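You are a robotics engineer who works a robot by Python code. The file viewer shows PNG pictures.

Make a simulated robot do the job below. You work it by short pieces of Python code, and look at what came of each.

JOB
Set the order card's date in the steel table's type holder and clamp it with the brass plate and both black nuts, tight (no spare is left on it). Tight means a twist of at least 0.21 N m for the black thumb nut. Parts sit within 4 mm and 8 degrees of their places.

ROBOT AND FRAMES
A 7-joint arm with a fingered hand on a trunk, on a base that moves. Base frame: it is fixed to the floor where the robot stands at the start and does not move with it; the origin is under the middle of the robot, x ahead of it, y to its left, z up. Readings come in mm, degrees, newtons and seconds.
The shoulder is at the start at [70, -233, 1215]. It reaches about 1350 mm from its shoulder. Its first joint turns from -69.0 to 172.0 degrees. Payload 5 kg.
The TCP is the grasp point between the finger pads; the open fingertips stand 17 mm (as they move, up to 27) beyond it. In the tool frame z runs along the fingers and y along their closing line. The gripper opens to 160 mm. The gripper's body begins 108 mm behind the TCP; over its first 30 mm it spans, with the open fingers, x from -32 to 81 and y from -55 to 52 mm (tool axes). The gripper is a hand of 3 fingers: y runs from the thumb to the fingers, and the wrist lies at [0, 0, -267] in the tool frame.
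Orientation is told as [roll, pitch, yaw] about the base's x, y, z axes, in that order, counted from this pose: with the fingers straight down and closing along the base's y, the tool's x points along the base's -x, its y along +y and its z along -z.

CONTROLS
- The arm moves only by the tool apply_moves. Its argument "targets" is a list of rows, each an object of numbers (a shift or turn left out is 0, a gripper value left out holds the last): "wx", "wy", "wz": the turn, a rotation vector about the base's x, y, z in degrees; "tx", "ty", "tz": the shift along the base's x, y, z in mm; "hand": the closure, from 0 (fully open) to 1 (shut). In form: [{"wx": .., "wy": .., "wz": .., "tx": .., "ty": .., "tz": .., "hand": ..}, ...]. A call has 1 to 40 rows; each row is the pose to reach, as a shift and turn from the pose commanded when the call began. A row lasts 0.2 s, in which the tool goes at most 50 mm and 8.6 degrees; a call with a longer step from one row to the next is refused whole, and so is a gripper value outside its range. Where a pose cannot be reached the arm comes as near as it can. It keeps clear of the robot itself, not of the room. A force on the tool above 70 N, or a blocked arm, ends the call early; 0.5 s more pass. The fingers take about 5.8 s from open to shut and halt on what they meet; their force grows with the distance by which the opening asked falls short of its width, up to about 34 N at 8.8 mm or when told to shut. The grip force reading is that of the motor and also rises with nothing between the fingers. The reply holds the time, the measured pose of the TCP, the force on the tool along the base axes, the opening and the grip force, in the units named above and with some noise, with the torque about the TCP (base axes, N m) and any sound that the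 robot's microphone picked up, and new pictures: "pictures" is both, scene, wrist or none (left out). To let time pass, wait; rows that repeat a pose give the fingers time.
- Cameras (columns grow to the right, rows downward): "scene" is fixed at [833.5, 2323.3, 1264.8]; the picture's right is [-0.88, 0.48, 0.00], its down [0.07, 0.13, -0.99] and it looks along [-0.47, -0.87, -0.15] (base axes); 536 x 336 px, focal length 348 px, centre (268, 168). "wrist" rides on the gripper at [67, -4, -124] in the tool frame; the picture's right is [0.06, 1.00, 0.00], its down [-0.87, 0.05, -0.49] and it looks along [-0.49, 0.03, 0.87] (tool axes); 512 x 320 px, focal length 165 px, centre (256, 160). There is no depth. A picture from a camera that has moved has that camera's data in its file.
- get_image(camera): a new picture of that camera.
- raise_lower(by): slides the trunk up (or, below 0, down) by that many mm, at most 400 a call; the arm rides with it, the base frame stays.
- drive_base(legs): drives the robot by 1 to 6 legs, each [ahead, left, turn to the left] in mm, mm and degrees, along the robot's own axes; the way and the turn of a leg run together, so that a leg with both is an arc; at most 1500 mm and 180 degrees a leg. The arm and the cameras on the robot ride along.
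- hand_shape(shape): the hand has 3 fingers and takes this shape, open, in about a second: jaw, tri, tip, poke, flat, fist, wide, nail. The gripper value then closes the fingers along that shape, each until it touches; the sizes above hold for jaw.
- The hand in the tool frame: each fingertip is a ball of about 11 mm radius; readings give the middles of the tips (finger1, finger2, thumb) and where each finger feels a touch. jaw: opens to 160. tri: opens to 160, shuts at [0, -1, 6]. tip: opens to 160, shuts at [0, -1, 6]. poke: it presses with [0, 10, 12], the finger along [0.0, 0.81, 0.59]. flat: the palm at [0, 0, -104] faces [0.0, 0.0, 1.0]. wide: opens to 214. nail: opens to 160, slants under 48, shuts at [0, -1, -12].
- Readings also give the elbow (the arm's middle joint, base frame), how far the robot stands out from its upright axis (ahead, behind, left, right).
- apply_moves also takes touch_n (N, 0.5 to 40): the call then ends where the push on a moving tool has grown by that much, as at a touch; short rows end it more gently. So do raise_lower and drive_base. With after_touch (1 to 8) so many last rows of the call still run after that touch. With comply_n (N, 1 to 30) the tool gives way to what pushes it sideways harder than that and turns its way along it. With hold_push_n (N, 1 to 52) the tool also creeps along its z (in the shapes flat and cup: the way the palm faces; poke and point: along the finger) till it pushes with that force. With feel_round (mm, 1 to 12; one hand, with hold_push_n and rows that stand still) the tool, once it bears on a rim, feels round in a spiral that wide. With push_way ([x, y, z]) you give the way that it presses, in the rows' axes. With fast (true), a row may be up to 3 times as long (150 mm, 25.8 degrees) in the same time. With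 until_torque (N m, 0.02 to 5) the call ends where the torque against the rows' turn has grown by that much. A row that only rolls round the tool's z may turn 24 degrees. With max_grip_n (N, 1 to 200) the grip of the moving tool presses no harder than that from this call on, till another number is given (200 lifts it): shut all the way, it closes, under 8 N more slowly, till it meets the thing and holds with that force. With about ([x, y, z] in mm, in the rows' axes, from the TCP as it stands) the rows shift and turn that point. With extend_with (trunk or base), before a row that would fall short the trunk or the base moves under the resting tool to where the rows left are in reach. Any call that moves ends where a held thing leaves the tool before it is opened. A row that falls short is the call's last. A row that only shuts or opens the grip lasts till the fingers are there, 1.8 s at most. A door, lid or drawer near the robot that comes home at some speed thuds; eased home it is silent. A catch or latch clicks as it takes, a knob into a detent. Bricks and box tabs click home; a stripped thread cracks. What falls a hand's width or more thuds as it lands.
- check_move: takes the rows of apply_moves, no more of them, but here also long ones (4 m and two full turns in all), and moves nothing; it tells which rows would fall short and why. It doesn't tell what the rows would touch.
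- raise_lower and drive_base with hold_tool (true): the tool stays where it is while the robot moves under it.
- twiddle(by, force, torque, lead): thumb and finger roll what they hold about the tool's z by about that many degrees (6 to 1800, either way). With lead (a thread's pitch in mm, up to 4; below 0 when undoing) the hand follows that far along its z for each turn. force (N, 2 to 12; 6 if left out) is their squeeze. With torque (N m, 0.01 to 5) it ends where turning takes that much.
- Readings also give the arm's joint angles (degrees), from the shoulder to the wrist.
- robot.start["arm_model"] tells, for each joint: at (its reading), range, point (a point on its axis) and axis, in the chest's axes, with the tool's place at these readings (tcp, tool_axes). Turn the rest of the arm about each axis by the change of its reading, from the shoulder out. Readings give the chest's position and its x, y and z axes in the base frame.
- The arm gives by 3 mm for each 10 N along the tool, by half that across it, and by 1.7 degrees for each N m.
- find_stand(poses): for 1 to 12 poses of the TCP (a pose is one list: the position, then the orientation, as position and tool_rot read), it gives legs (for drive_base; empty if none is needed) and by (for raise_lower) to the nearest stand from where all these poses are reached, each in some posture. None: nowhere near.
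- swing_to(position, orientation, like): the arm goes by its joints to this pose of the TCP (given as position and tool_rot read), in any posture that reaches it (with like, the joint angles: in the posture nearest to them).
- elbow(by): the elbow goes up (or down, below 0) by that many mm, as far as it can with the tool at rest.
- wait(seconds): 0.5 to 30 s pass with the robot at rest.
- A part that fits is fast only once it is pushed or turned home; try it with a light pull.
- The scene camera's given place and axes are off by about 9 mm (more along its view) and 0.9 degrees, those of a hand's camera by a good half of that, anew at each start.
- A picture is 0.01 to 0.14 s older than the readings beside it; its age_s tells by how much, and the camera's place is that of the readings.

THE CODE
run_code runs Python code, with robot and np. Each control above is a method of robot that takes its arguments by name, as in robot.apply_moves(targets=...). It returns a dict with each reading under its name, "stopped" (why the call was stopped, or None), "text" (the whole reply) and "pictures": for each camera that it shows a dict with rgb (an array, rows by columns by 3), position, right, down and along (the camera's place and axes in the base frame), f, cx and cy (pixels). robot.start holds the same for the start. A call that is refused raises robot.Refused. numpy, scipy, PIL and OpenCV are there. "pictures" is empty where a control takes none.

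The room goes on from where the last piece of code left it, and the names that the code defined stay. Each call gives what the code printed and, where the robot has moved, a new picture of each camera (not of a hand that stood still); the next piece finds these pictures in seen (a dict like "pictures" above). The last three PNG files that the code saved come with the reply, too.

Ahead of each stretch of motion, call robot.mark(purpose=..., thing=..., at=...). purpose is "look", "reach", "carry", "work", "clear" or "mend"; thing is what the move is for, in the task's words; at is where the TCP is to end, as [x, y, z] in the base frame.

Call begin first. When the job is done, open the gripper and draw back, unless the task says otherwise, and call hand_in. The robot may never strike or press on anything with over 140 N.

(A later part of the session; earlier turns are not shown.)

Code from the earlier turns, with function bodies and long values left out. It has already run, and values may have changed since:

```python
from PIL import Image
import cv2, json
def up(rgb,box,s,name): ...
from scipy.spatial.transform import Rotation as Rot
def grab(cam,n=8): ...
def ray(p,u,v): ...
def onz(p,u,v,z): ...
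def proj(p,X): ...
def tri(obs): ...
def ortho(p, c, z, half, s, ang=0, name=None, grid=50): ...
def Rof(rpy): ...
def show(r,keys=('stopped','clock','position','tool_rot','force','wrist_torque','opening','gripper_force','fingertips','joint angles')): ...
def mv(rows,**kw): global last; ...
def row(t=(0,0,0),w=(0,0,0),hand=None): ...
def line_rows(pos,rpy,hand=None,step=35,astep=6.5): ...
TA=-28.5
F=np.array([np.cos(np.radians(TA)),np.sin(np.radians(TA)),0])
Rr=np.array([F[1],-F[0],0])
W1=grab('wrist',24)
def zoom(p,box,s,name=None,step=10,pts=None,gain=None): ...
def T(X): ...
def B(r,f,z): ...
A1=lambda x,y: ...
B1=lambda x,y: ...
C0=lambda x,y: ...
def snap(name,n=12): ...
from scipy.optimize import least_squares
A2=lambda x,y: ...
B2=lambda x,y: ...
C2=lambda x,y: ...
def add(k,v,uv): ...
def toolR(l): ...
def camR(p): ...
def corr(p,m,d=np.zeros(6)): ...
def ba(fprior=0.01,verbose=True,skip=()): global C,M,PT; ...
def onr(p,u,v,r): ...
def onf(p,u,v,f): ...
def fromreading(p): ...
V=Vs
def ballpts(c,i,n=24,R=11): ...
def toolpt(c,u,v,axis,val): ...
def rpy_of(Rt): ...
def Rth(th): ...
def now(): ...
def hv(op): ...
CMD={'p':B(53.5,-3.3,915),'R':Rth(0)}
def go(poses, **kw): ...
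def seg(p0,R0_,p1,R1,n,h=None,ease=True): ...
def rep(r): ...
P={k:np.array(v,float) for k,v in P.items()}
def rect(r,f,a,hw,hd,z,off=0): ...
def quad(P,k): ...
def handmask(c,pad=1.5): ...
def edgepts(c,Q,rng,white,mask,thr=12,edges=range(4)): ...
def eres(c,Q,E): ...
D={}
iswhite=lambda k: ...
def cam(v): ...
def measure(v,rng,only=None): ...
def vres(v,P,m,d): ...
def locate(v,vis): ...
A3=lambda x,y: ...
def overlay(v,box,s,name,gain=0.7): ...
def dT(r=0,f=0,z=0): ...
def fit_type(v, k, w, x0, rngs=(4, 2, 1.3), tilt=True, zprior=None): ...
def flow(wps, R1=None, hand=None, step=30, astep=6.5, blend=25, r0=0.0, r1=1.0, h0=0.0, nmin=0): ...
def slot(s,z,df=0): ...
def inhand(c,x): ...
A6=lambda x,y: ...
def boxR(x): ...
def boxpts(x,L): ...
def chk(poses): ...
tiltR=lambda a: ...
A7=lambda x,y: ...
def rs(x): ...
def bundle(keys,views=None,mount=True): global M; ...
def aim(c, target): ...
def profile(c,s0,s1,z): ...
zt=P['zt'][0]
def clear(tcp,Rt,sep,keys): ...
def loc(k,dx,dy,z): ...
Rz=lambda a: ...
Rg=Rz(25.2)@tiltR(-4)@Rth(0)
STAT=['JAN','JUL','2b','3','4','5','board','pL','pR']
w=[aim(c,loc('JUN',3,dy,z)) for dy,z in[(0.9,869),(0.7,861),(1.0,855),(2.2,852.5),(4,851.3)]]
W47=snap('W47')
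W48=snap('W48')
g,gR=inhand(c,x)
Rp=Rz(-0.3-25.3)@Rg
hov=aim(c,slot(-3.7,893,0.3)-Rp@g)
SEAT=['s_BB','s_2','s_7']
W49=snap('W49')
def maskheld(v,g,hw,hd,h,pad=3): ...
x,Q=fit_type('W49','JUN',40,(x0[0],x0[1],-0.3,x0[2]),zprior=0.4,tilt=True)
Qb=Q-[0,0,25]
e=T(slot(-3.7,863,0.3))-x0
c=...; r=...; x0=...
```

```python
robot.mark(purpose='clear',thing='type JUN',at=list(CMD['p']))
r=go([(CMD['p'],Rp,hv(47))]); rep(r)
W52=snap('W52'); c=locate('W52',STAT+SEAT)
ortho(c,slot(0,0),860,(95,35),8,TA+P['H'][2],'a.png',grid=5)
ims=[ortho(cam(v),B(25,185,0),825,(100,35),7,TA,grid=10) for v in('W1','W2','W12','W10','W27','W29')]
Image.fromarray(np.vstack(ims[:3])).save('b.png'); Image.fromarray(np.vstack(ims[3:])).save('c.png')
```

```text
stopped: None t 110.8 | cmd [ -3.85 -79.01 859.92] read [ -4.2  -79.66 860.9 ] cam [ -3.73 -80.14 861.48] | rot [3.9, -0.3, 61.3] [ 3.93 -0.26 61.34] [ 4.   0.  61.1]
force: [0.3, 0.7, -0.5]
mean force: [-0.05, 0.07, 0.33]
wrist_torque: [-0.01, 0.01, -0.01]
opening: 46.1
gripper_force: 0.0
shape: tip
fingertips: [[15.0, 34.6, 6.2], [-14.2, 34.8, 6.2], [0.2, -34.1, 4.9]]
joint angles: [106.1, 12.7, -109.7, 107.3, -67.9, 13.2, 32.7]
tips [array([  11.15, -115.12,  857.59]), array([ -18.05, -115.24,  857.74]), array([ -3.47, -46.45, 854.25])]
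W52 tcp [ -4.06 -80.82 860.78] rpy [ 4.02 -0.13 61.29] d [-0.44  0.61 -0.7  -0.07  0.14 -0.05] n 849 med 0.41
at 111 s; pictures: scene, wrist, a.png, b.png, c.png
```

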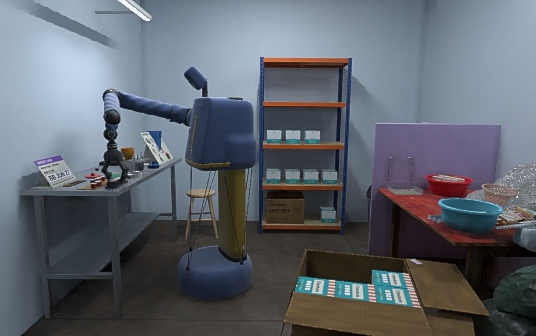

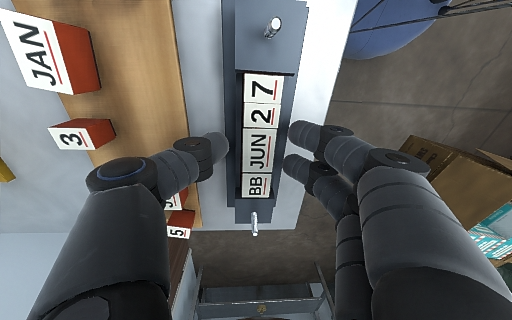

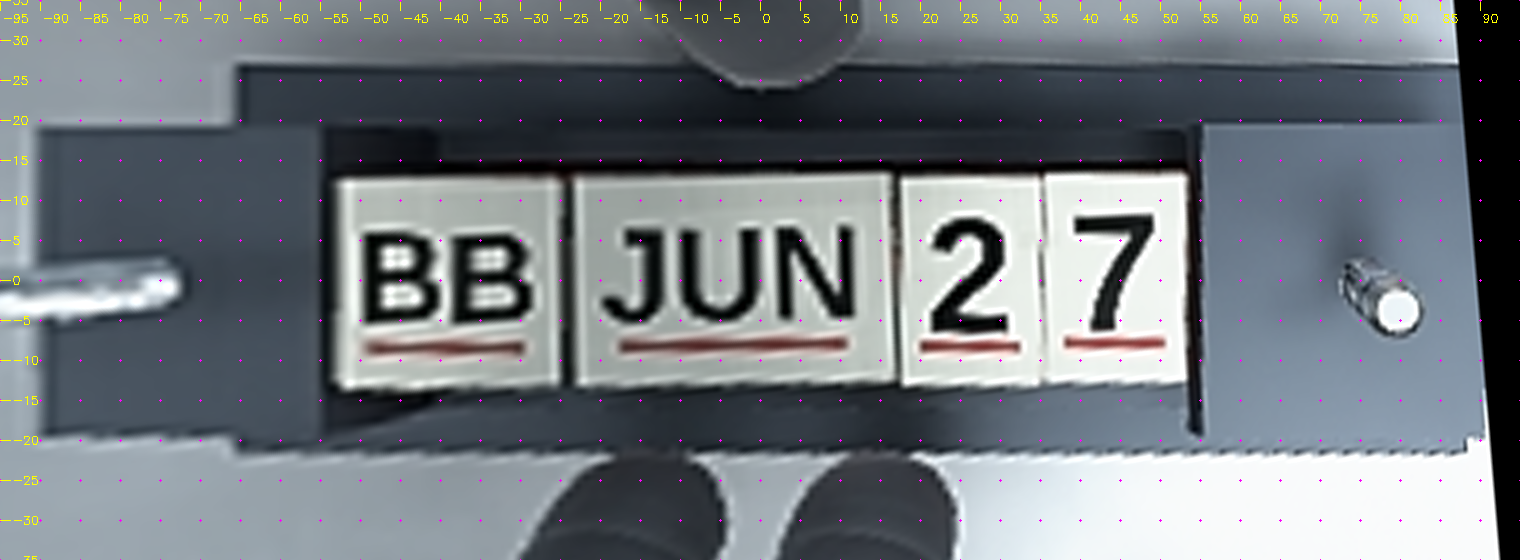

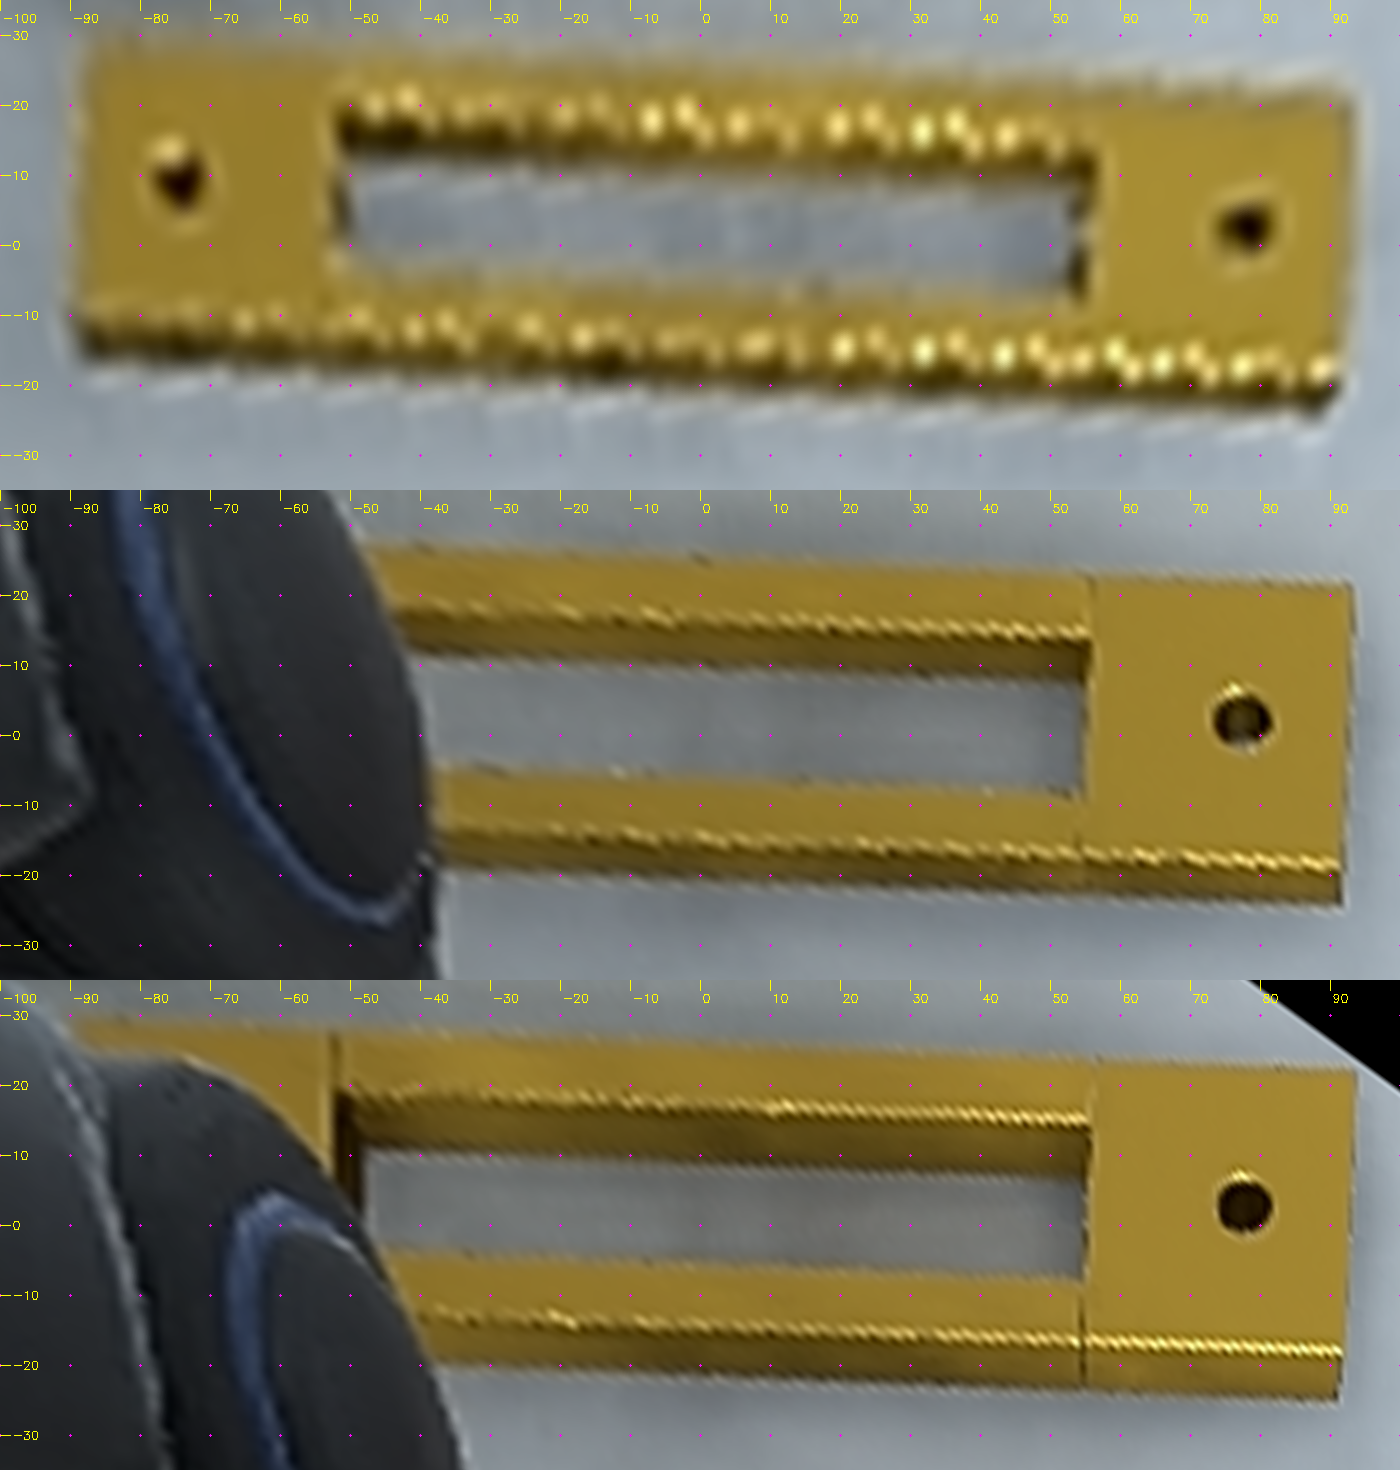

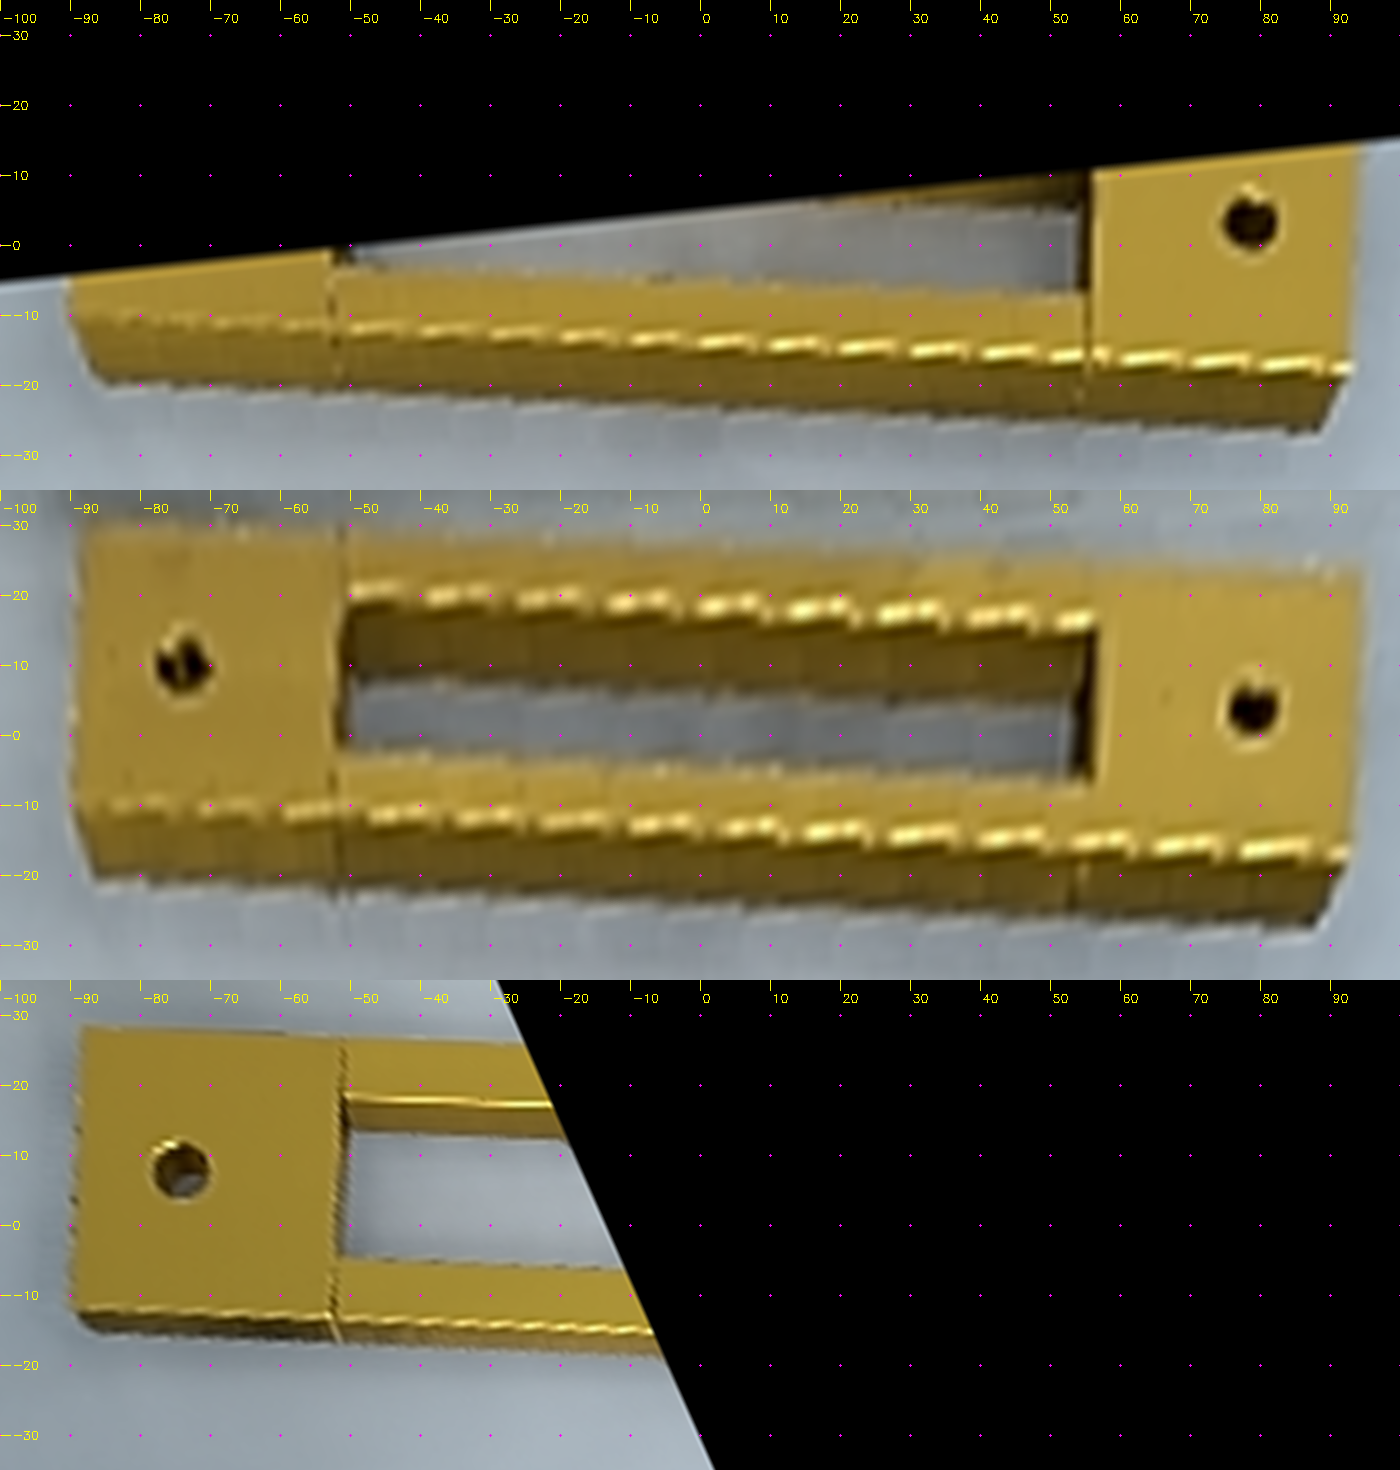

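```python
ims=[ortho(cam(v),B(25,215,0),820,(170,50),4,TA,grid=10) for v in('W1','W3','W29')]
Image.fromarray(np.vstack(ims)).save('b.png')
zoom(W1,(150,195,300,320),8,'a.png')
c1=cam('W1'); c0=cam('W0')
X,e=tri([(c0,62/4,40+905/4),(corr(W1,M,D['W1']),150,303)]); 
for uv in[(169.3,207.5),(281,219)]: print(T(onz(c1,*uv,820)))
```

```text
[158.81 255.29 820.  ]
[-127.47  236.97  820.  ]
at 111 s; pictures: b.png, a.png
```

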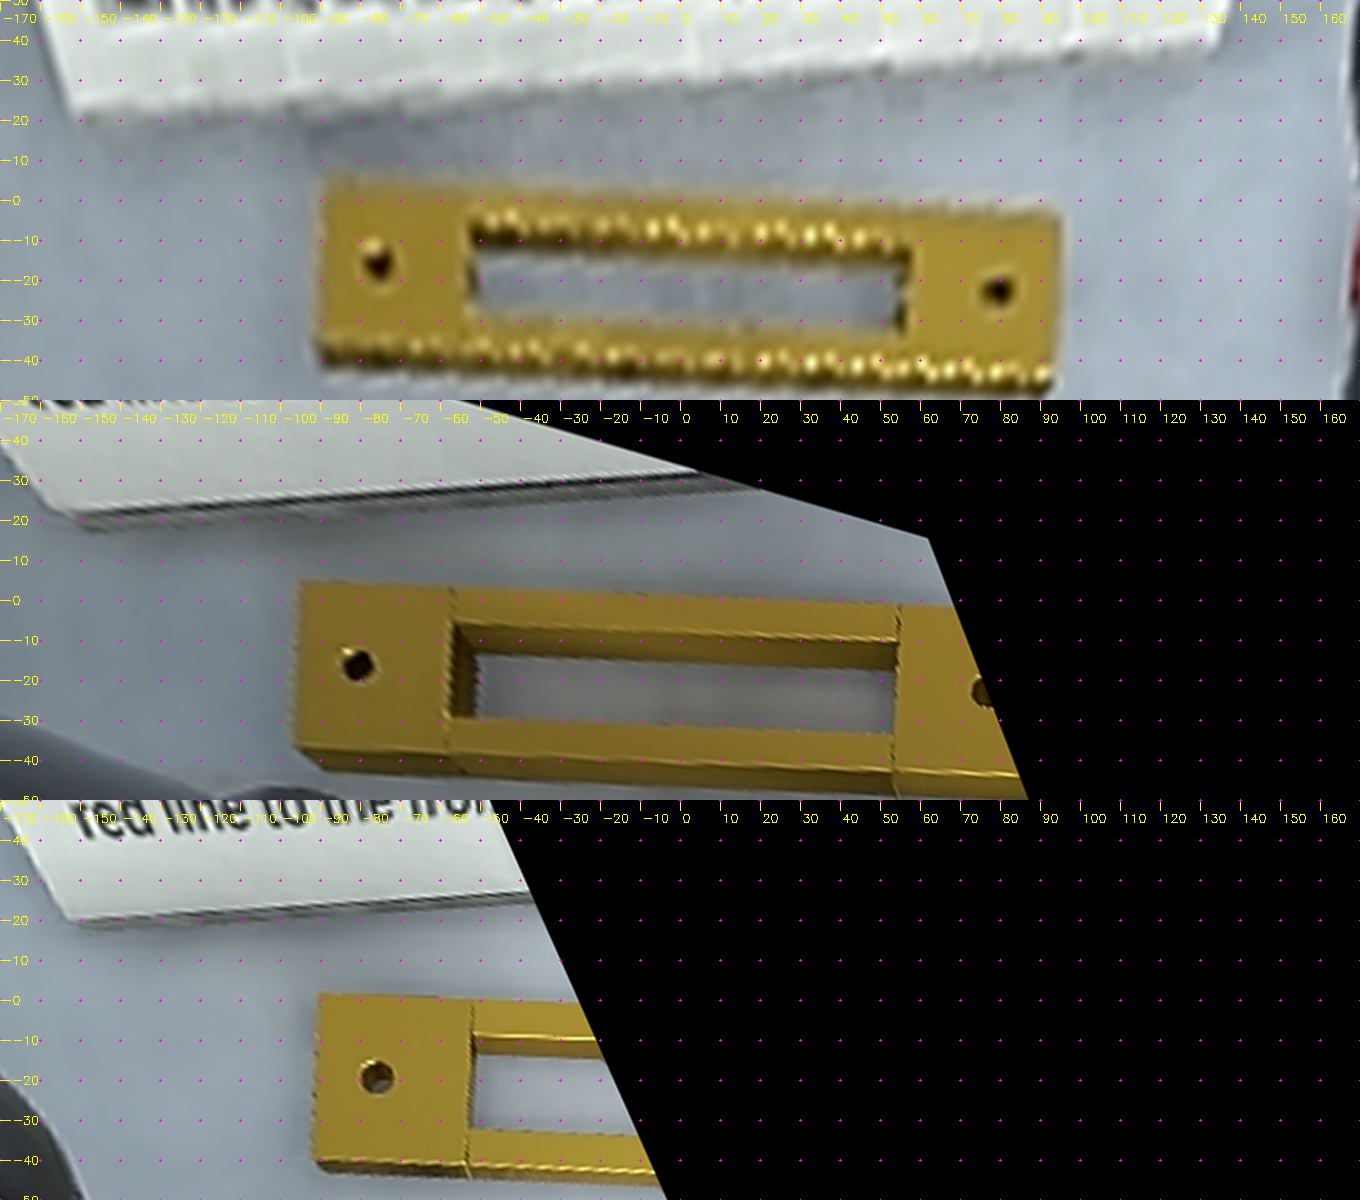

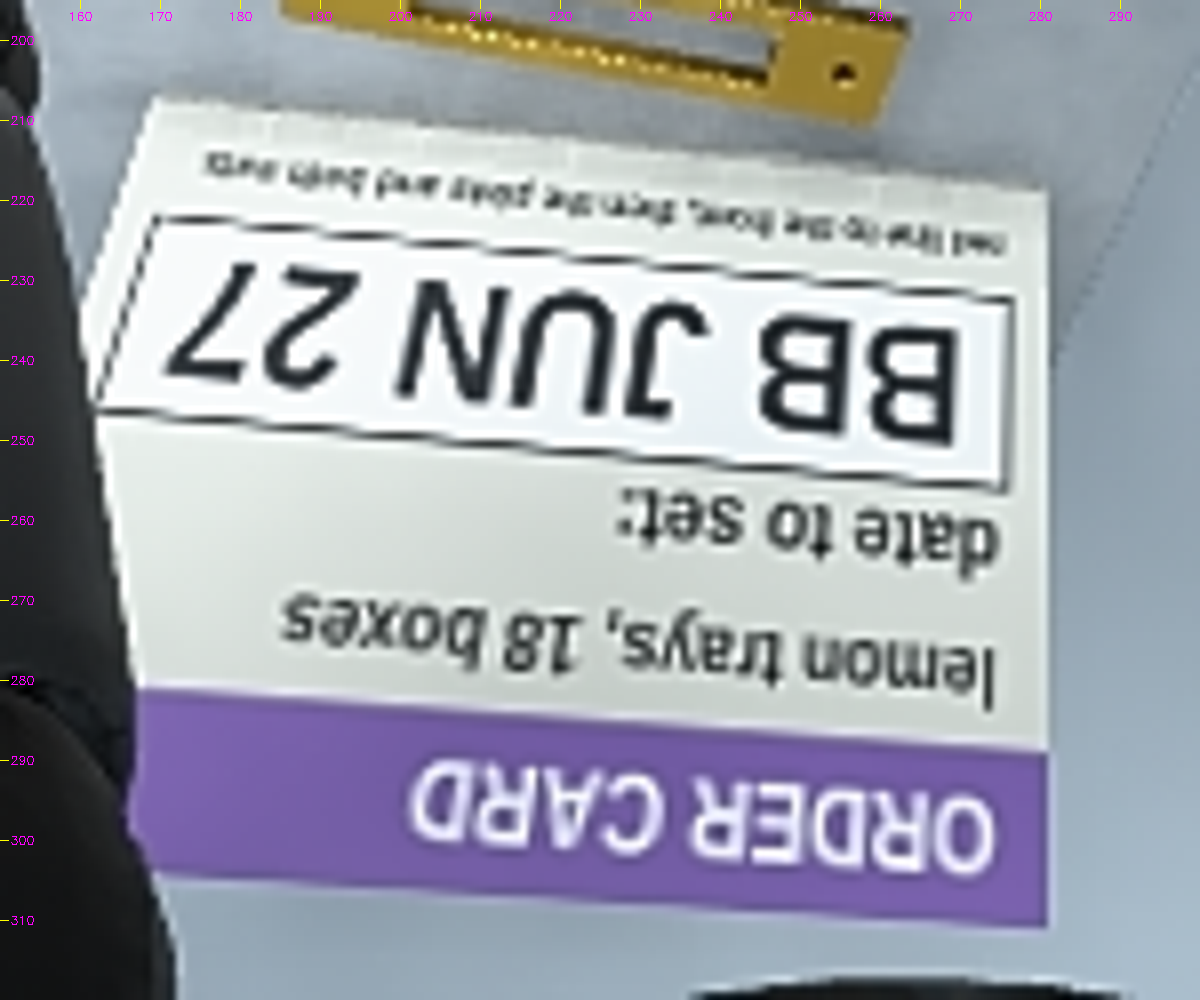

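```python
P['s_JUN']=np.array([*T(slot(-3.4,0,0))[:2],0.3]); SEAT=['s_BB','s_JUN','s_2','s_7']
PL=np.array([26.6,189.3,-2.3])
Rg=Rth(PL[2]); hov=aim(c,B(PL[0],PL[1]-3,872))
r=go(flow([CMD['p']+[0,0,22],CMD['p']+dT(2,15,42)],step=20,blend=10)); 
robot.mark(purpose='reach',thing='brass plate',at=list(B(PL[0],PL[1],825)))
r=robot.hand_shape(shape='nail'); last=r; rep(r)
ps=flow([hov+dT(-5,-50,35),hov],Rg,hand=hv(47),blend=40,nmin=18)
if chk(ps):
    r=go(ps); rep(r)
    W53=snap('W53'); c=locate('W53',STAT)
    S1=grab('scene',16); up(S1['rgb'],(30,120,130,200),10,'b.png')
    zoom(W53,(0,0,512,320),3,'a.png',step=50,pts=np.vstack([ballpts(c,i) for i in range(3)]))
```

```text
stopped: None t 113.1 | cmd [ -1.85 -64.01 901.92] read [ -1.59 -65.61 901.9 ] cam [ -1.   -65.18 901.9 ] | rot [4.0, -0.1, 61.3] [ 3.97 -0.27 61.33] [ 4.   0.  61.1]
force: [0.1, -0.1, 0.7]
wrist_torque: [0.02, 0.01, 0.0]
opening: 159.7
gripper_force: 0.0
shape: nail
fingertips: [[14.7, 89.8, 7.1], [-15.9, 88.7, 7.0], [0.1, -90.7, 6.0]]
joint angles: [109.1, 13.9, -108.7, 106.9, -69.2, 16.8, 31.4]
tips [array([  13.42, -155.3 ,  900.97]), array([ -17.17, -154.1 ,  901.14]), array([ -0.68,  24.89, 889.63])]
every row is in reach
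fingertips at the last pose, as now bent (base frame): [[788.0, -30.0, 865.0], [803.0, -4.0, 865.0], [949.0, -109.0, 866.0]]
stopped: None t 117.2 | cmd [ 26.8  188.1  871.15] read [ 28.67 185.68 871.6 ] cam [ 28.14 186.09 871.86] | rot [0.0, 0.0, 59.5] [ 0.1   0.12 59.45] [ 0.   0.  59.2]
force: [0.0, 0.4, -0.2]
wrist_torque: [-0.04, 0.02, -0.02]
opening: 48.2
gripper_force: 0.1
shape: nail
fingertips: [[14.6, 34.0, -10.4], [-15.8, 33.6, -11.0], [-0.3, -35.3, -13.5]]
joint angles: [108.3, 17.4, -119.4, 84.1, -68.2, 19.4, 6.3]
tips [array([ 41.49, 151.61, 882.35]), array([ 11.13, 153.1 , 882.89]), array([ 29.08, 221.4 , 885.29])]
W53 tcp [ 28.39 187.82 871.6 ] rpy [-0.07 -0.01 59.49] d [ 1.4  -1.04 -0.26  0.03 -0.21  0.04] n 351 med 0.20
at 117 s; pictures: scene, wrist, b.png, a.png
```

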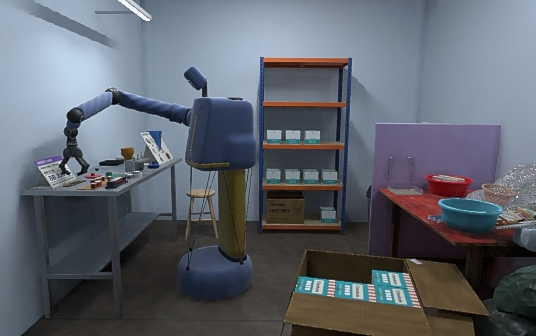

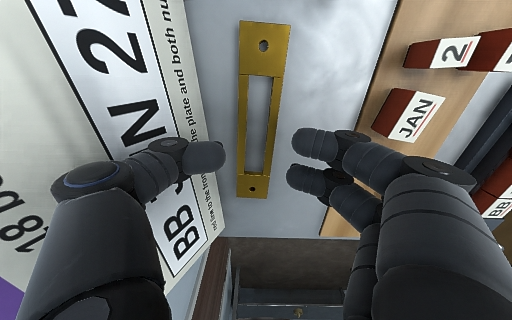

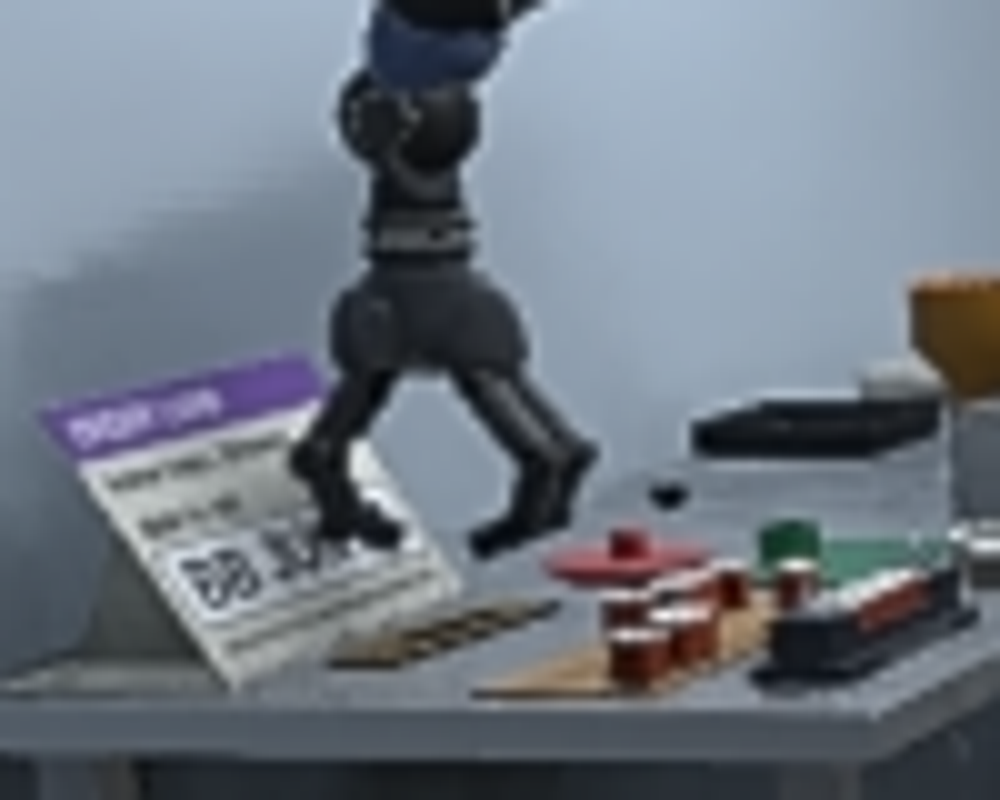

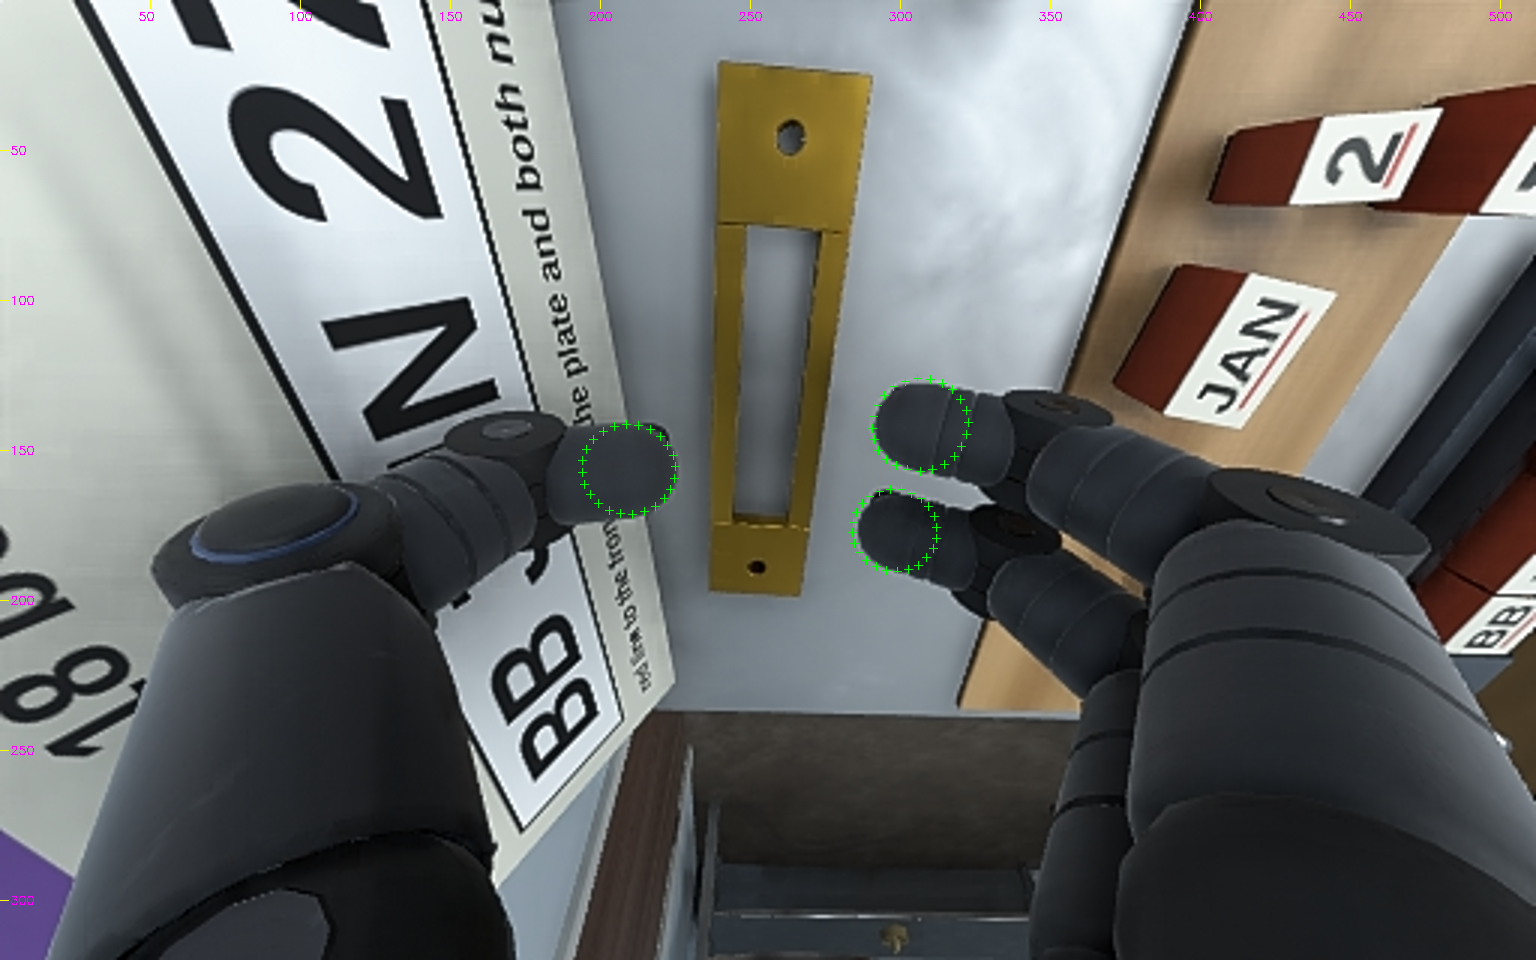

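```python
print('thumb hub',toolpt(c,505/3,430/3,0,12),toolpt(c,444/3,436/3,0,12),'mid',toolpt(c,275/3,518/3,0,13),toolpt(c,153/3,570/3,0,13))
print('f1 hub',toolpt(c,1058/3,407/3,0,26))
c1=cam('W1'); Z1=lambda x,y:(150+x/8,195+y/8)
Xs=[]
for a,b in[((1013,299),(623,719)),((1006,491),(523,831)),((1050,189),(675,682))]:
    X,e=tri([(c1,*Z1(*a)),(c,b[0]/3,b[1]/3)]); Xs.append(T(X)); print(T(X),np.array(e).ravel())
d=Xs[1]-Xs[2]; print('slope',np.degrees(np.arctan2(d[2],d[1])))
ortho(c,B(25,205,0),826,(100,50),7,TA,'a.png',grid=10)
zoom(W53,(140,115,380,205),6,'b.png',gain=0.5)
```

```text
thumb hub [ 12.   -59.78 -20.81] [ 12.   -70.32 -25.42] mid [ 13.   -76.93 -58.19] [ 13.   -81.84 -70.64]
f1 hub [ 26.    57.1  -23.78]
[-115.32  249.75  852.93] [ 0.    0.    0.   -0.01]
[-114.91  274.5   898.65] [-0.01 -0.09 -0.13  0.18]
[-126.32  231.86  823.87] [ 0.08  0.19  0.19 -0.31]
slope 60.309725972047374
at 117 s; pictures: a.png, b.png
```

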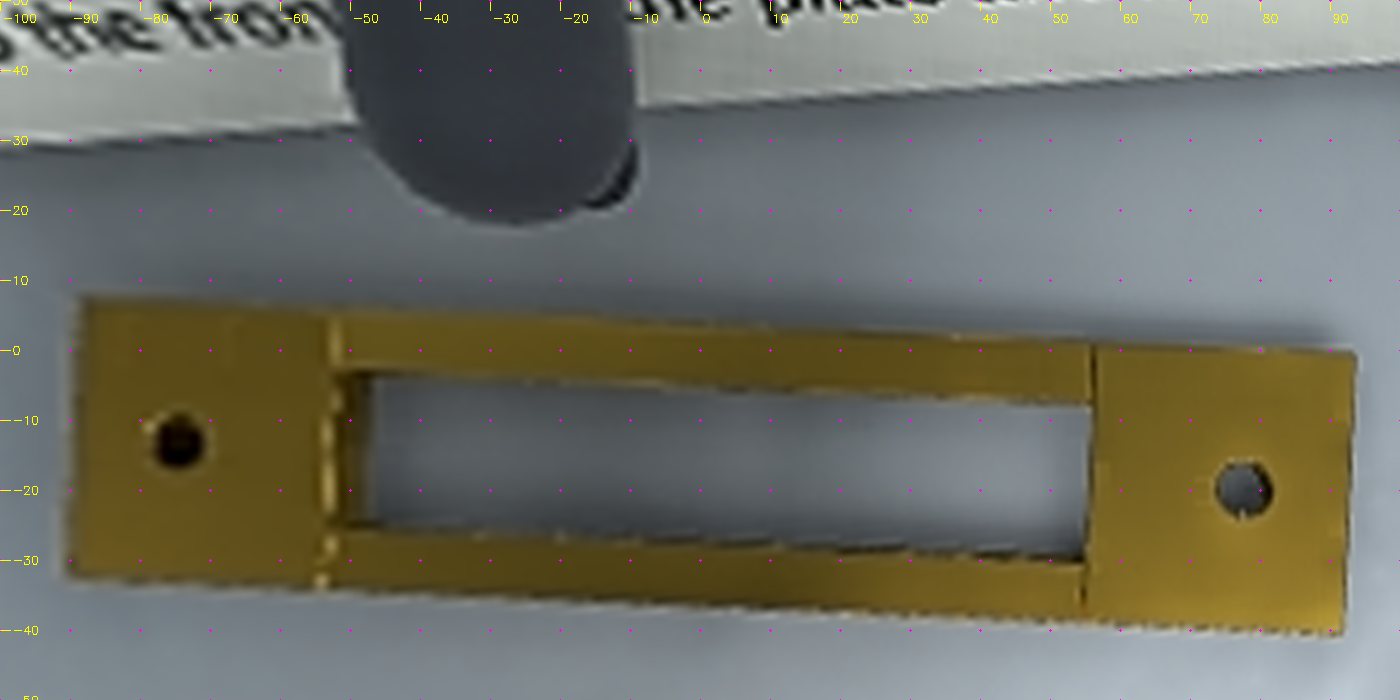

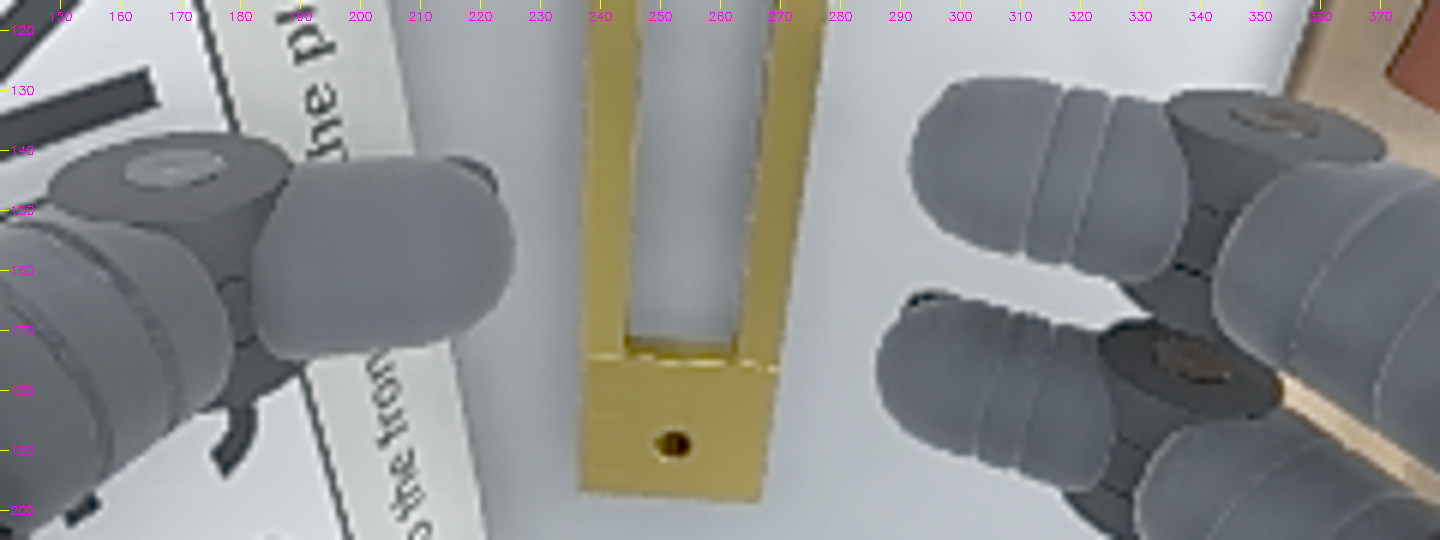

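```python
PL=np.array([26.5,188.6,-2.45])
def pl(dx,dy,z):
    a=np.radians(PL[2]); return B(PL[0]+dx*np.cos(a)-dy*np.sin(a),PL[1]+dx*np.sin(a)+dy*np.cos(a),z)
tg=aim(c,pl(0,-1.5-22.5,821.3))
robot.mark(purpose='reach',thing='brass plate',at=list(tg))
r=go(flow([tg+[0,0,22],tg+[0,0,7]],hand=hv(22),step=10,blend=8),max_grip_n=1); rep(r)
W54=snap('W54'); c=locate('W54',STAT); print([T(c['tcp']+c['Rt']@np.array(t)) for t in last['fingertips']])
tg=aim(c,pl(0,-1.5+last['fingertips'][2][1],821.3))
r=go(seg(CMD['p'],Rg,tg,Rg,4,ease=False),touch_n=2); rep(r)
W55=snap('W55'); c=locate('W55',STAT); print([T(c['tcp']+c['Rt']@np.array(t)) for t in last['fingertips']])
```

```text
stopped: None t 119.0 | cmd [ 23.89 164.91 827.85] read [ 23.6  163.59 829.1 ] cam [ 25.13 163.15 829.32] | rot [0.1, 0.0, 59.5] [ 0.02  0.14 59.5 ] [ 0.   0.  59.2]
force: [0.1, 0.2, 0.4]
wrist_torque: [-0.01, -0.02, -0.04]
opening: 21.8
gripper_force: 0.1
shape: nail
fingertips: [[15.7, 21.2, -11.0], [-15.0, 21.2, -10.6], [0.5, -23.3, -12.2]]
joint angles: [105.4, 17.2, -119.1, 86.1, -66.7, 15.9, 8.9]
tips [array([ 40.06, 141.42, 840.37]), array([  9.38, 142.49, 839.89]), array([ 26.41, 186.43, 841.52])]
W54 tcp [ 24.37 164.56 831.72] rpy [ 0.2  -0.13 59.66] d [ 1.6  -0.    2.39  0.33  0.02  0.15] n 205 med 0.49
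[array([ 39.41, 142.91, 842.75]), array([  8.72, 143.89, 842.42]), array([ 25.65, 187.88, 843.83])]
stopped: stopped in row 4: the force on the tool changed by as much as was asked; the commanded pose now lies on the row's line, as far along as the tool got t 120.2 | cmd [ 25.24 164.13 822.1 ] read [ 25.24 164.13 822.1 ] cam [ 25.44 163.59 822.47] | rot [0.0, 0.0, 59.5] [-0.03  0.1  59.5 ] [ 0.   0.  59.2]
force: [0.3, -0.5, 1.1]
wrist_torque: [0.0, -0.01, -0.03]
opening: 21.5
gripper_force: 0.1
shape: nail
fingertips: [[15.7, 21.2, -11.0], [-15.0, 21.2, -10.6], [0.5, -23.3, -12.2]]
touch: [-, -, [-0.3, -33.8, -4.3]]
joint angles: [105.0, 17.2, -119.1, 86.0, -66.5, 15.5, 8.9]
stopped in row 4: the force on the tool changed by as much as was asked; the commanded pose now lies on the row's line, as far along as the tool got
tips [array([ 40.37, 141.85, 833.48]), array([  9.69, 142.92, 833.03]), array([ 26.73, 186.86, 834.68])]
W55 tcp [ 24.52 163.55 821.76] rpy [-0.05  0.03 59.56] d [ 0.4   0.82 -0.71  0.05 -0.05  0.05] n 215 med 0.24
[array([ 39.49, 141.82, 832.75]), array([  8.81, 142.86, 832.33]), array([ 25.81, 186.81, 833.98])]
at 120 s; pictures: scene, wrist
```

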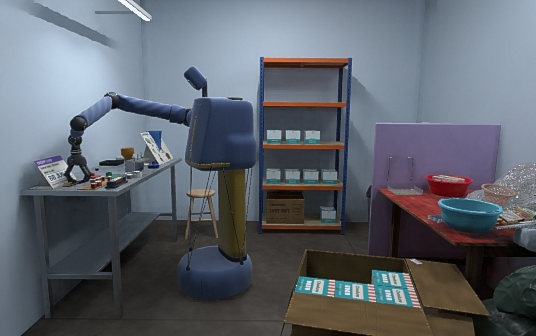

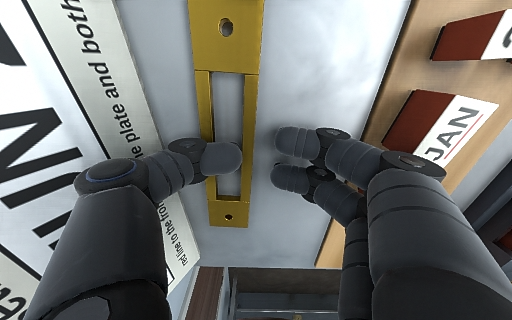

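```python
p0=CMD['p']+[0,0,0.3]; dv=pl(0,-16,0)-pl(0,0,0)
robot.mark(purpose='work',thing='brass plate',at=list(p0+dv))
r=go(seg(p0,Rg,p0+dv,Rg,4)); rep(r)
W56=snap('W56'); c=locate('W56',STAT)
ortho(c,B(25,185,0),826,(100,50),7,TA,'a.png',grid=10)
```

```text
stopped: None t 121.4 | cmd [ 24.56 148.15 822.4 ] read [ 24.24 147.32 823.7 ] cam [ 23.92 147.9  824.69] | rot [0.0, 0.0, 59.5] [-0.    0.17 59.54] [ 0.   0.  59.2]
force: [0.7, -0.8, 1.1]
wrist_torque: [0.03, 0.0, 0.04]
opening: 21.4
gripper_force: 0.1
shape: nail
fingertips: [[15.7, 21.2, -11.0], [-15.0, 21.2, -10.6], [0.5, -23.3, -12.2]]
touch: [-, -, [1.0, -14.7, -2.9]]
joint angles: [104.9, 17.3, -118.4, 87.9, -66.8, 14.7, 10.6]
tips [array([ 38.85, 126.17, 835.74]), array([  8.17, 127.23, 835.25]), array([ 25.18, 171.17, 836.89])]
W56 tcp [ 23.54 148.03 824.18] rpy [ 0.03  0.11 59.56] d [ 0.32  0.24 -0.43  0.06 -0.02  0.02] n 196 med 0.21
at 122 s; pictures: scene, wrist, a.png
```

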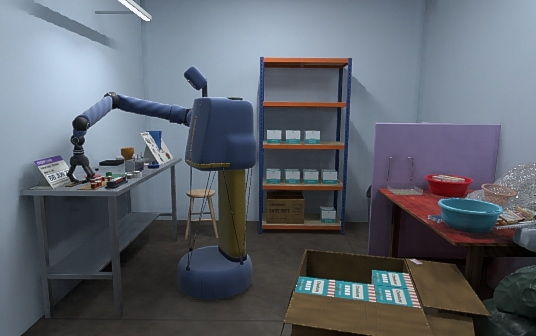

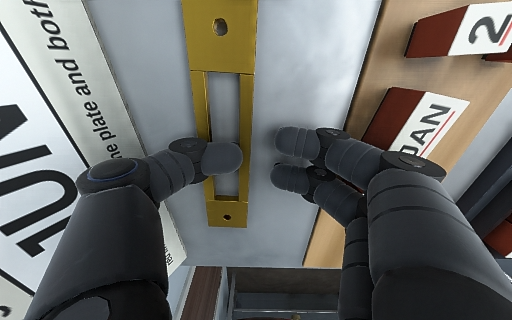

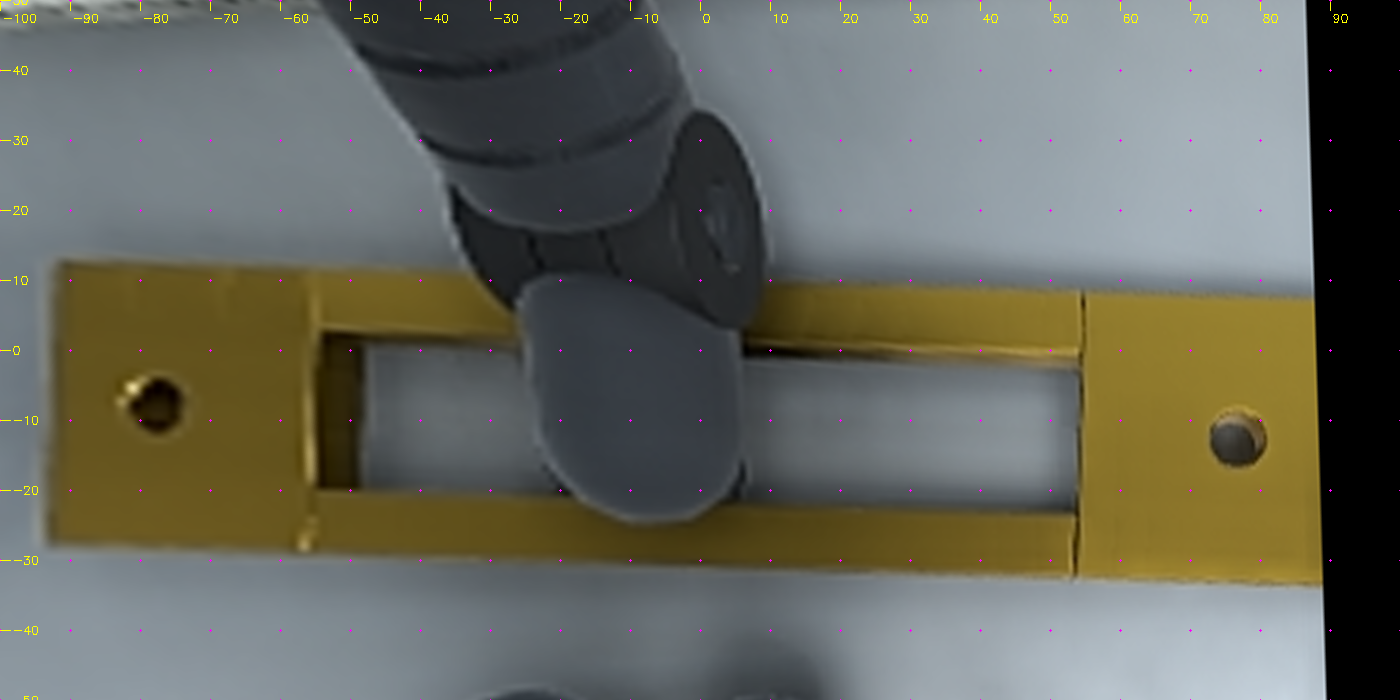

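```python
PD=np.array([91.5,20,54.2])
def fit_plate(c,x0,rngs=(5,2.5,1.5),fixz=None,dims=False,tp=3):
    global PD
    q=dict(c); fl=c['flt']; b=(fl[...,0]-fl[...,2])/(fl.sum(2)+20)*400; q['flt']=np.dstack([b,b,b])
    m=handmask(c,0.5); x=np.array(list(x0)+[0,0.]+list(PD))
    def Qf(x,win=False):
        Q=rect(x[0],x[1],x[2],x[8] if win else x[6],11 if win else x[7],x[3]); ctr=Q.mean(0)
        return ctr+Rot.from_rotvec(x[4]*Rr+x[5]*F,degrees=True).apply(Q-ctr)
    for rng in rngs:
        E=np.array(edgepts(q,Qf(x),rng,False,m,thr=20)); E2=np.array(edgepts(q,Qf(x,True),rng,False,m,thr=20,edges=[1])).reshape(-1,3)
        s=least_squares(lambda x:np.concatenate([eres(c,Qf(x),E)/0.4,eres(c,Qf(x,True),E2)/0.4,x[4:6]/tp,[(x[3]-x0[3])/(fixz or 5)],(x[6:]-PD)/(3 if dims else 0.001)]),x,loss='soft_l1'); x=s.x
    if dims: PD=x[6:].copy()
    print('plate r,f,ang,z,tilts,dims',x,'sd',np.sqrt(np.diag(np.linalg.inv(s.jac.T@s.jac)))[:6],'n',np.bincount(E[:,0].astype(int),minlength=4),len(E2))
    return x[:6],Qf(x)
xp,_=fit_plate(cam('W53'),(*PL,826),fixz=0.01,dims=True,tp=0.1)
for v in('W54','W55'): fit_plate(cam(v),(*PL,826),tp=0.1)
x,Q=fit_plate(c,(24.5,174.8,-1.9,827),tp=0.1)
PL=x[:3].copy(); Rg=Rth(PL[2]-0.3); zp=x[3]
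hov=aim(c,pl(0.3,-1,zp+3))
robot.mark(purpose='reach',thing='brass plate',at=list(hov-[0,0,9]))
r=go(flow([CMD['p']+dT(0,1,8.5),hov+[0,0,1],hov],Rg,hand=hv(47),h0=0.15,step=7,blend=4)); rep(r)
W57=snap('W57'); c=locate('W57',STAT); x,Q=fit_plate(c,(*PL,826),tp=0.1); print(inhand(c,x)[0])
print([T(c['tcp']+c['Rt']@np.array(t)) for t in last['fingertips']])
```

```text
plate r,f,ang,z,tilts,dims [ 26.75 188.57  -2.54 826.    -0.01  -0.04  91.05  19.95  53.82] sd [0.12 0.04 0.04 0.01 0.1  0.11] n [85 48 87 27] 22
plate r,f,ang,z,tilts,dims [ 25.95 188.25  -2.37 829.83  -0.01  -0.21  91.05  19.95  53.82] sd [0.05 0.03 0.03 0.11 0.1  0.07] n [110   0  84  34] 31
plate r,f,ang,z,tilts,dims [ 26.37 187.16  -2.48 825.61  -0.01  -0.41  91.05  19.95  53.82] sd [0.05 0.03 0.03 0.1  0.1  0.07] n [112   0  85  35] 32
plate r,f,ang,z,tilts,dims [ 25.3  174.36  -1.91 827.98  -0.01  -0.44  91.05  19.95  53.82] sd [0.05 0.03 0.03 0.1  0.1  0.06] n [112   0  84  35] 33
stopped: None t 123.4 | cmd [ 26.58 173.47 829.2 ] read [ 26.32 171.78 831.6 ] cam [ 27.89 172.09 831.81] | rot [0.1, 0.0, 59.5] [ 0.02  0.15 59.55] [ 0.    0.   59.29]
force: [0.6, -0.6, 0.2]
wrist_torque: [0.01, -0.02, 0.0]
opening: 47.3
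gripper_force: 0.0
shape: nail
fingertips: [[14.4, 33.9, -11.3], [-14.4, 34.1, -10.6], [-0.2, -36.0, -13.1]]
joint angles: [105.2, 17.4, -118.8, 85.0, -67.2, 16.1, 7.7]
tips [array([ 41.1 , 137.73, 843.16]), array([ 12.31, 138.51, 842.39]), array([ 28.89, 208.08, 844.9 ])]
W57 tcp [ 25.91 174.05 834.  ] rpy [ 0.15  0.02 59.55] d [2.67 0.81 2.19 0.18 0.04 0.  ] n 187 med 0.23
plate r,f,ang,z,tilts,dims [ 25.31 174.67  -1.75 830.19  -0.02  -0.31  91.05  19.95  53.82] sd [0.04 0.03 0.03 0.08 0.1  0.07] n [109  20 109  33] 30
[-0.62 -0.6   3.81]
[array([ 39.14, 139.71, 845.39]), array([ 10.35, 140.49, 844.68]), array([ 26.93, 210.07, 847.01])]
at 123 s; pictures: scene, wrist
```

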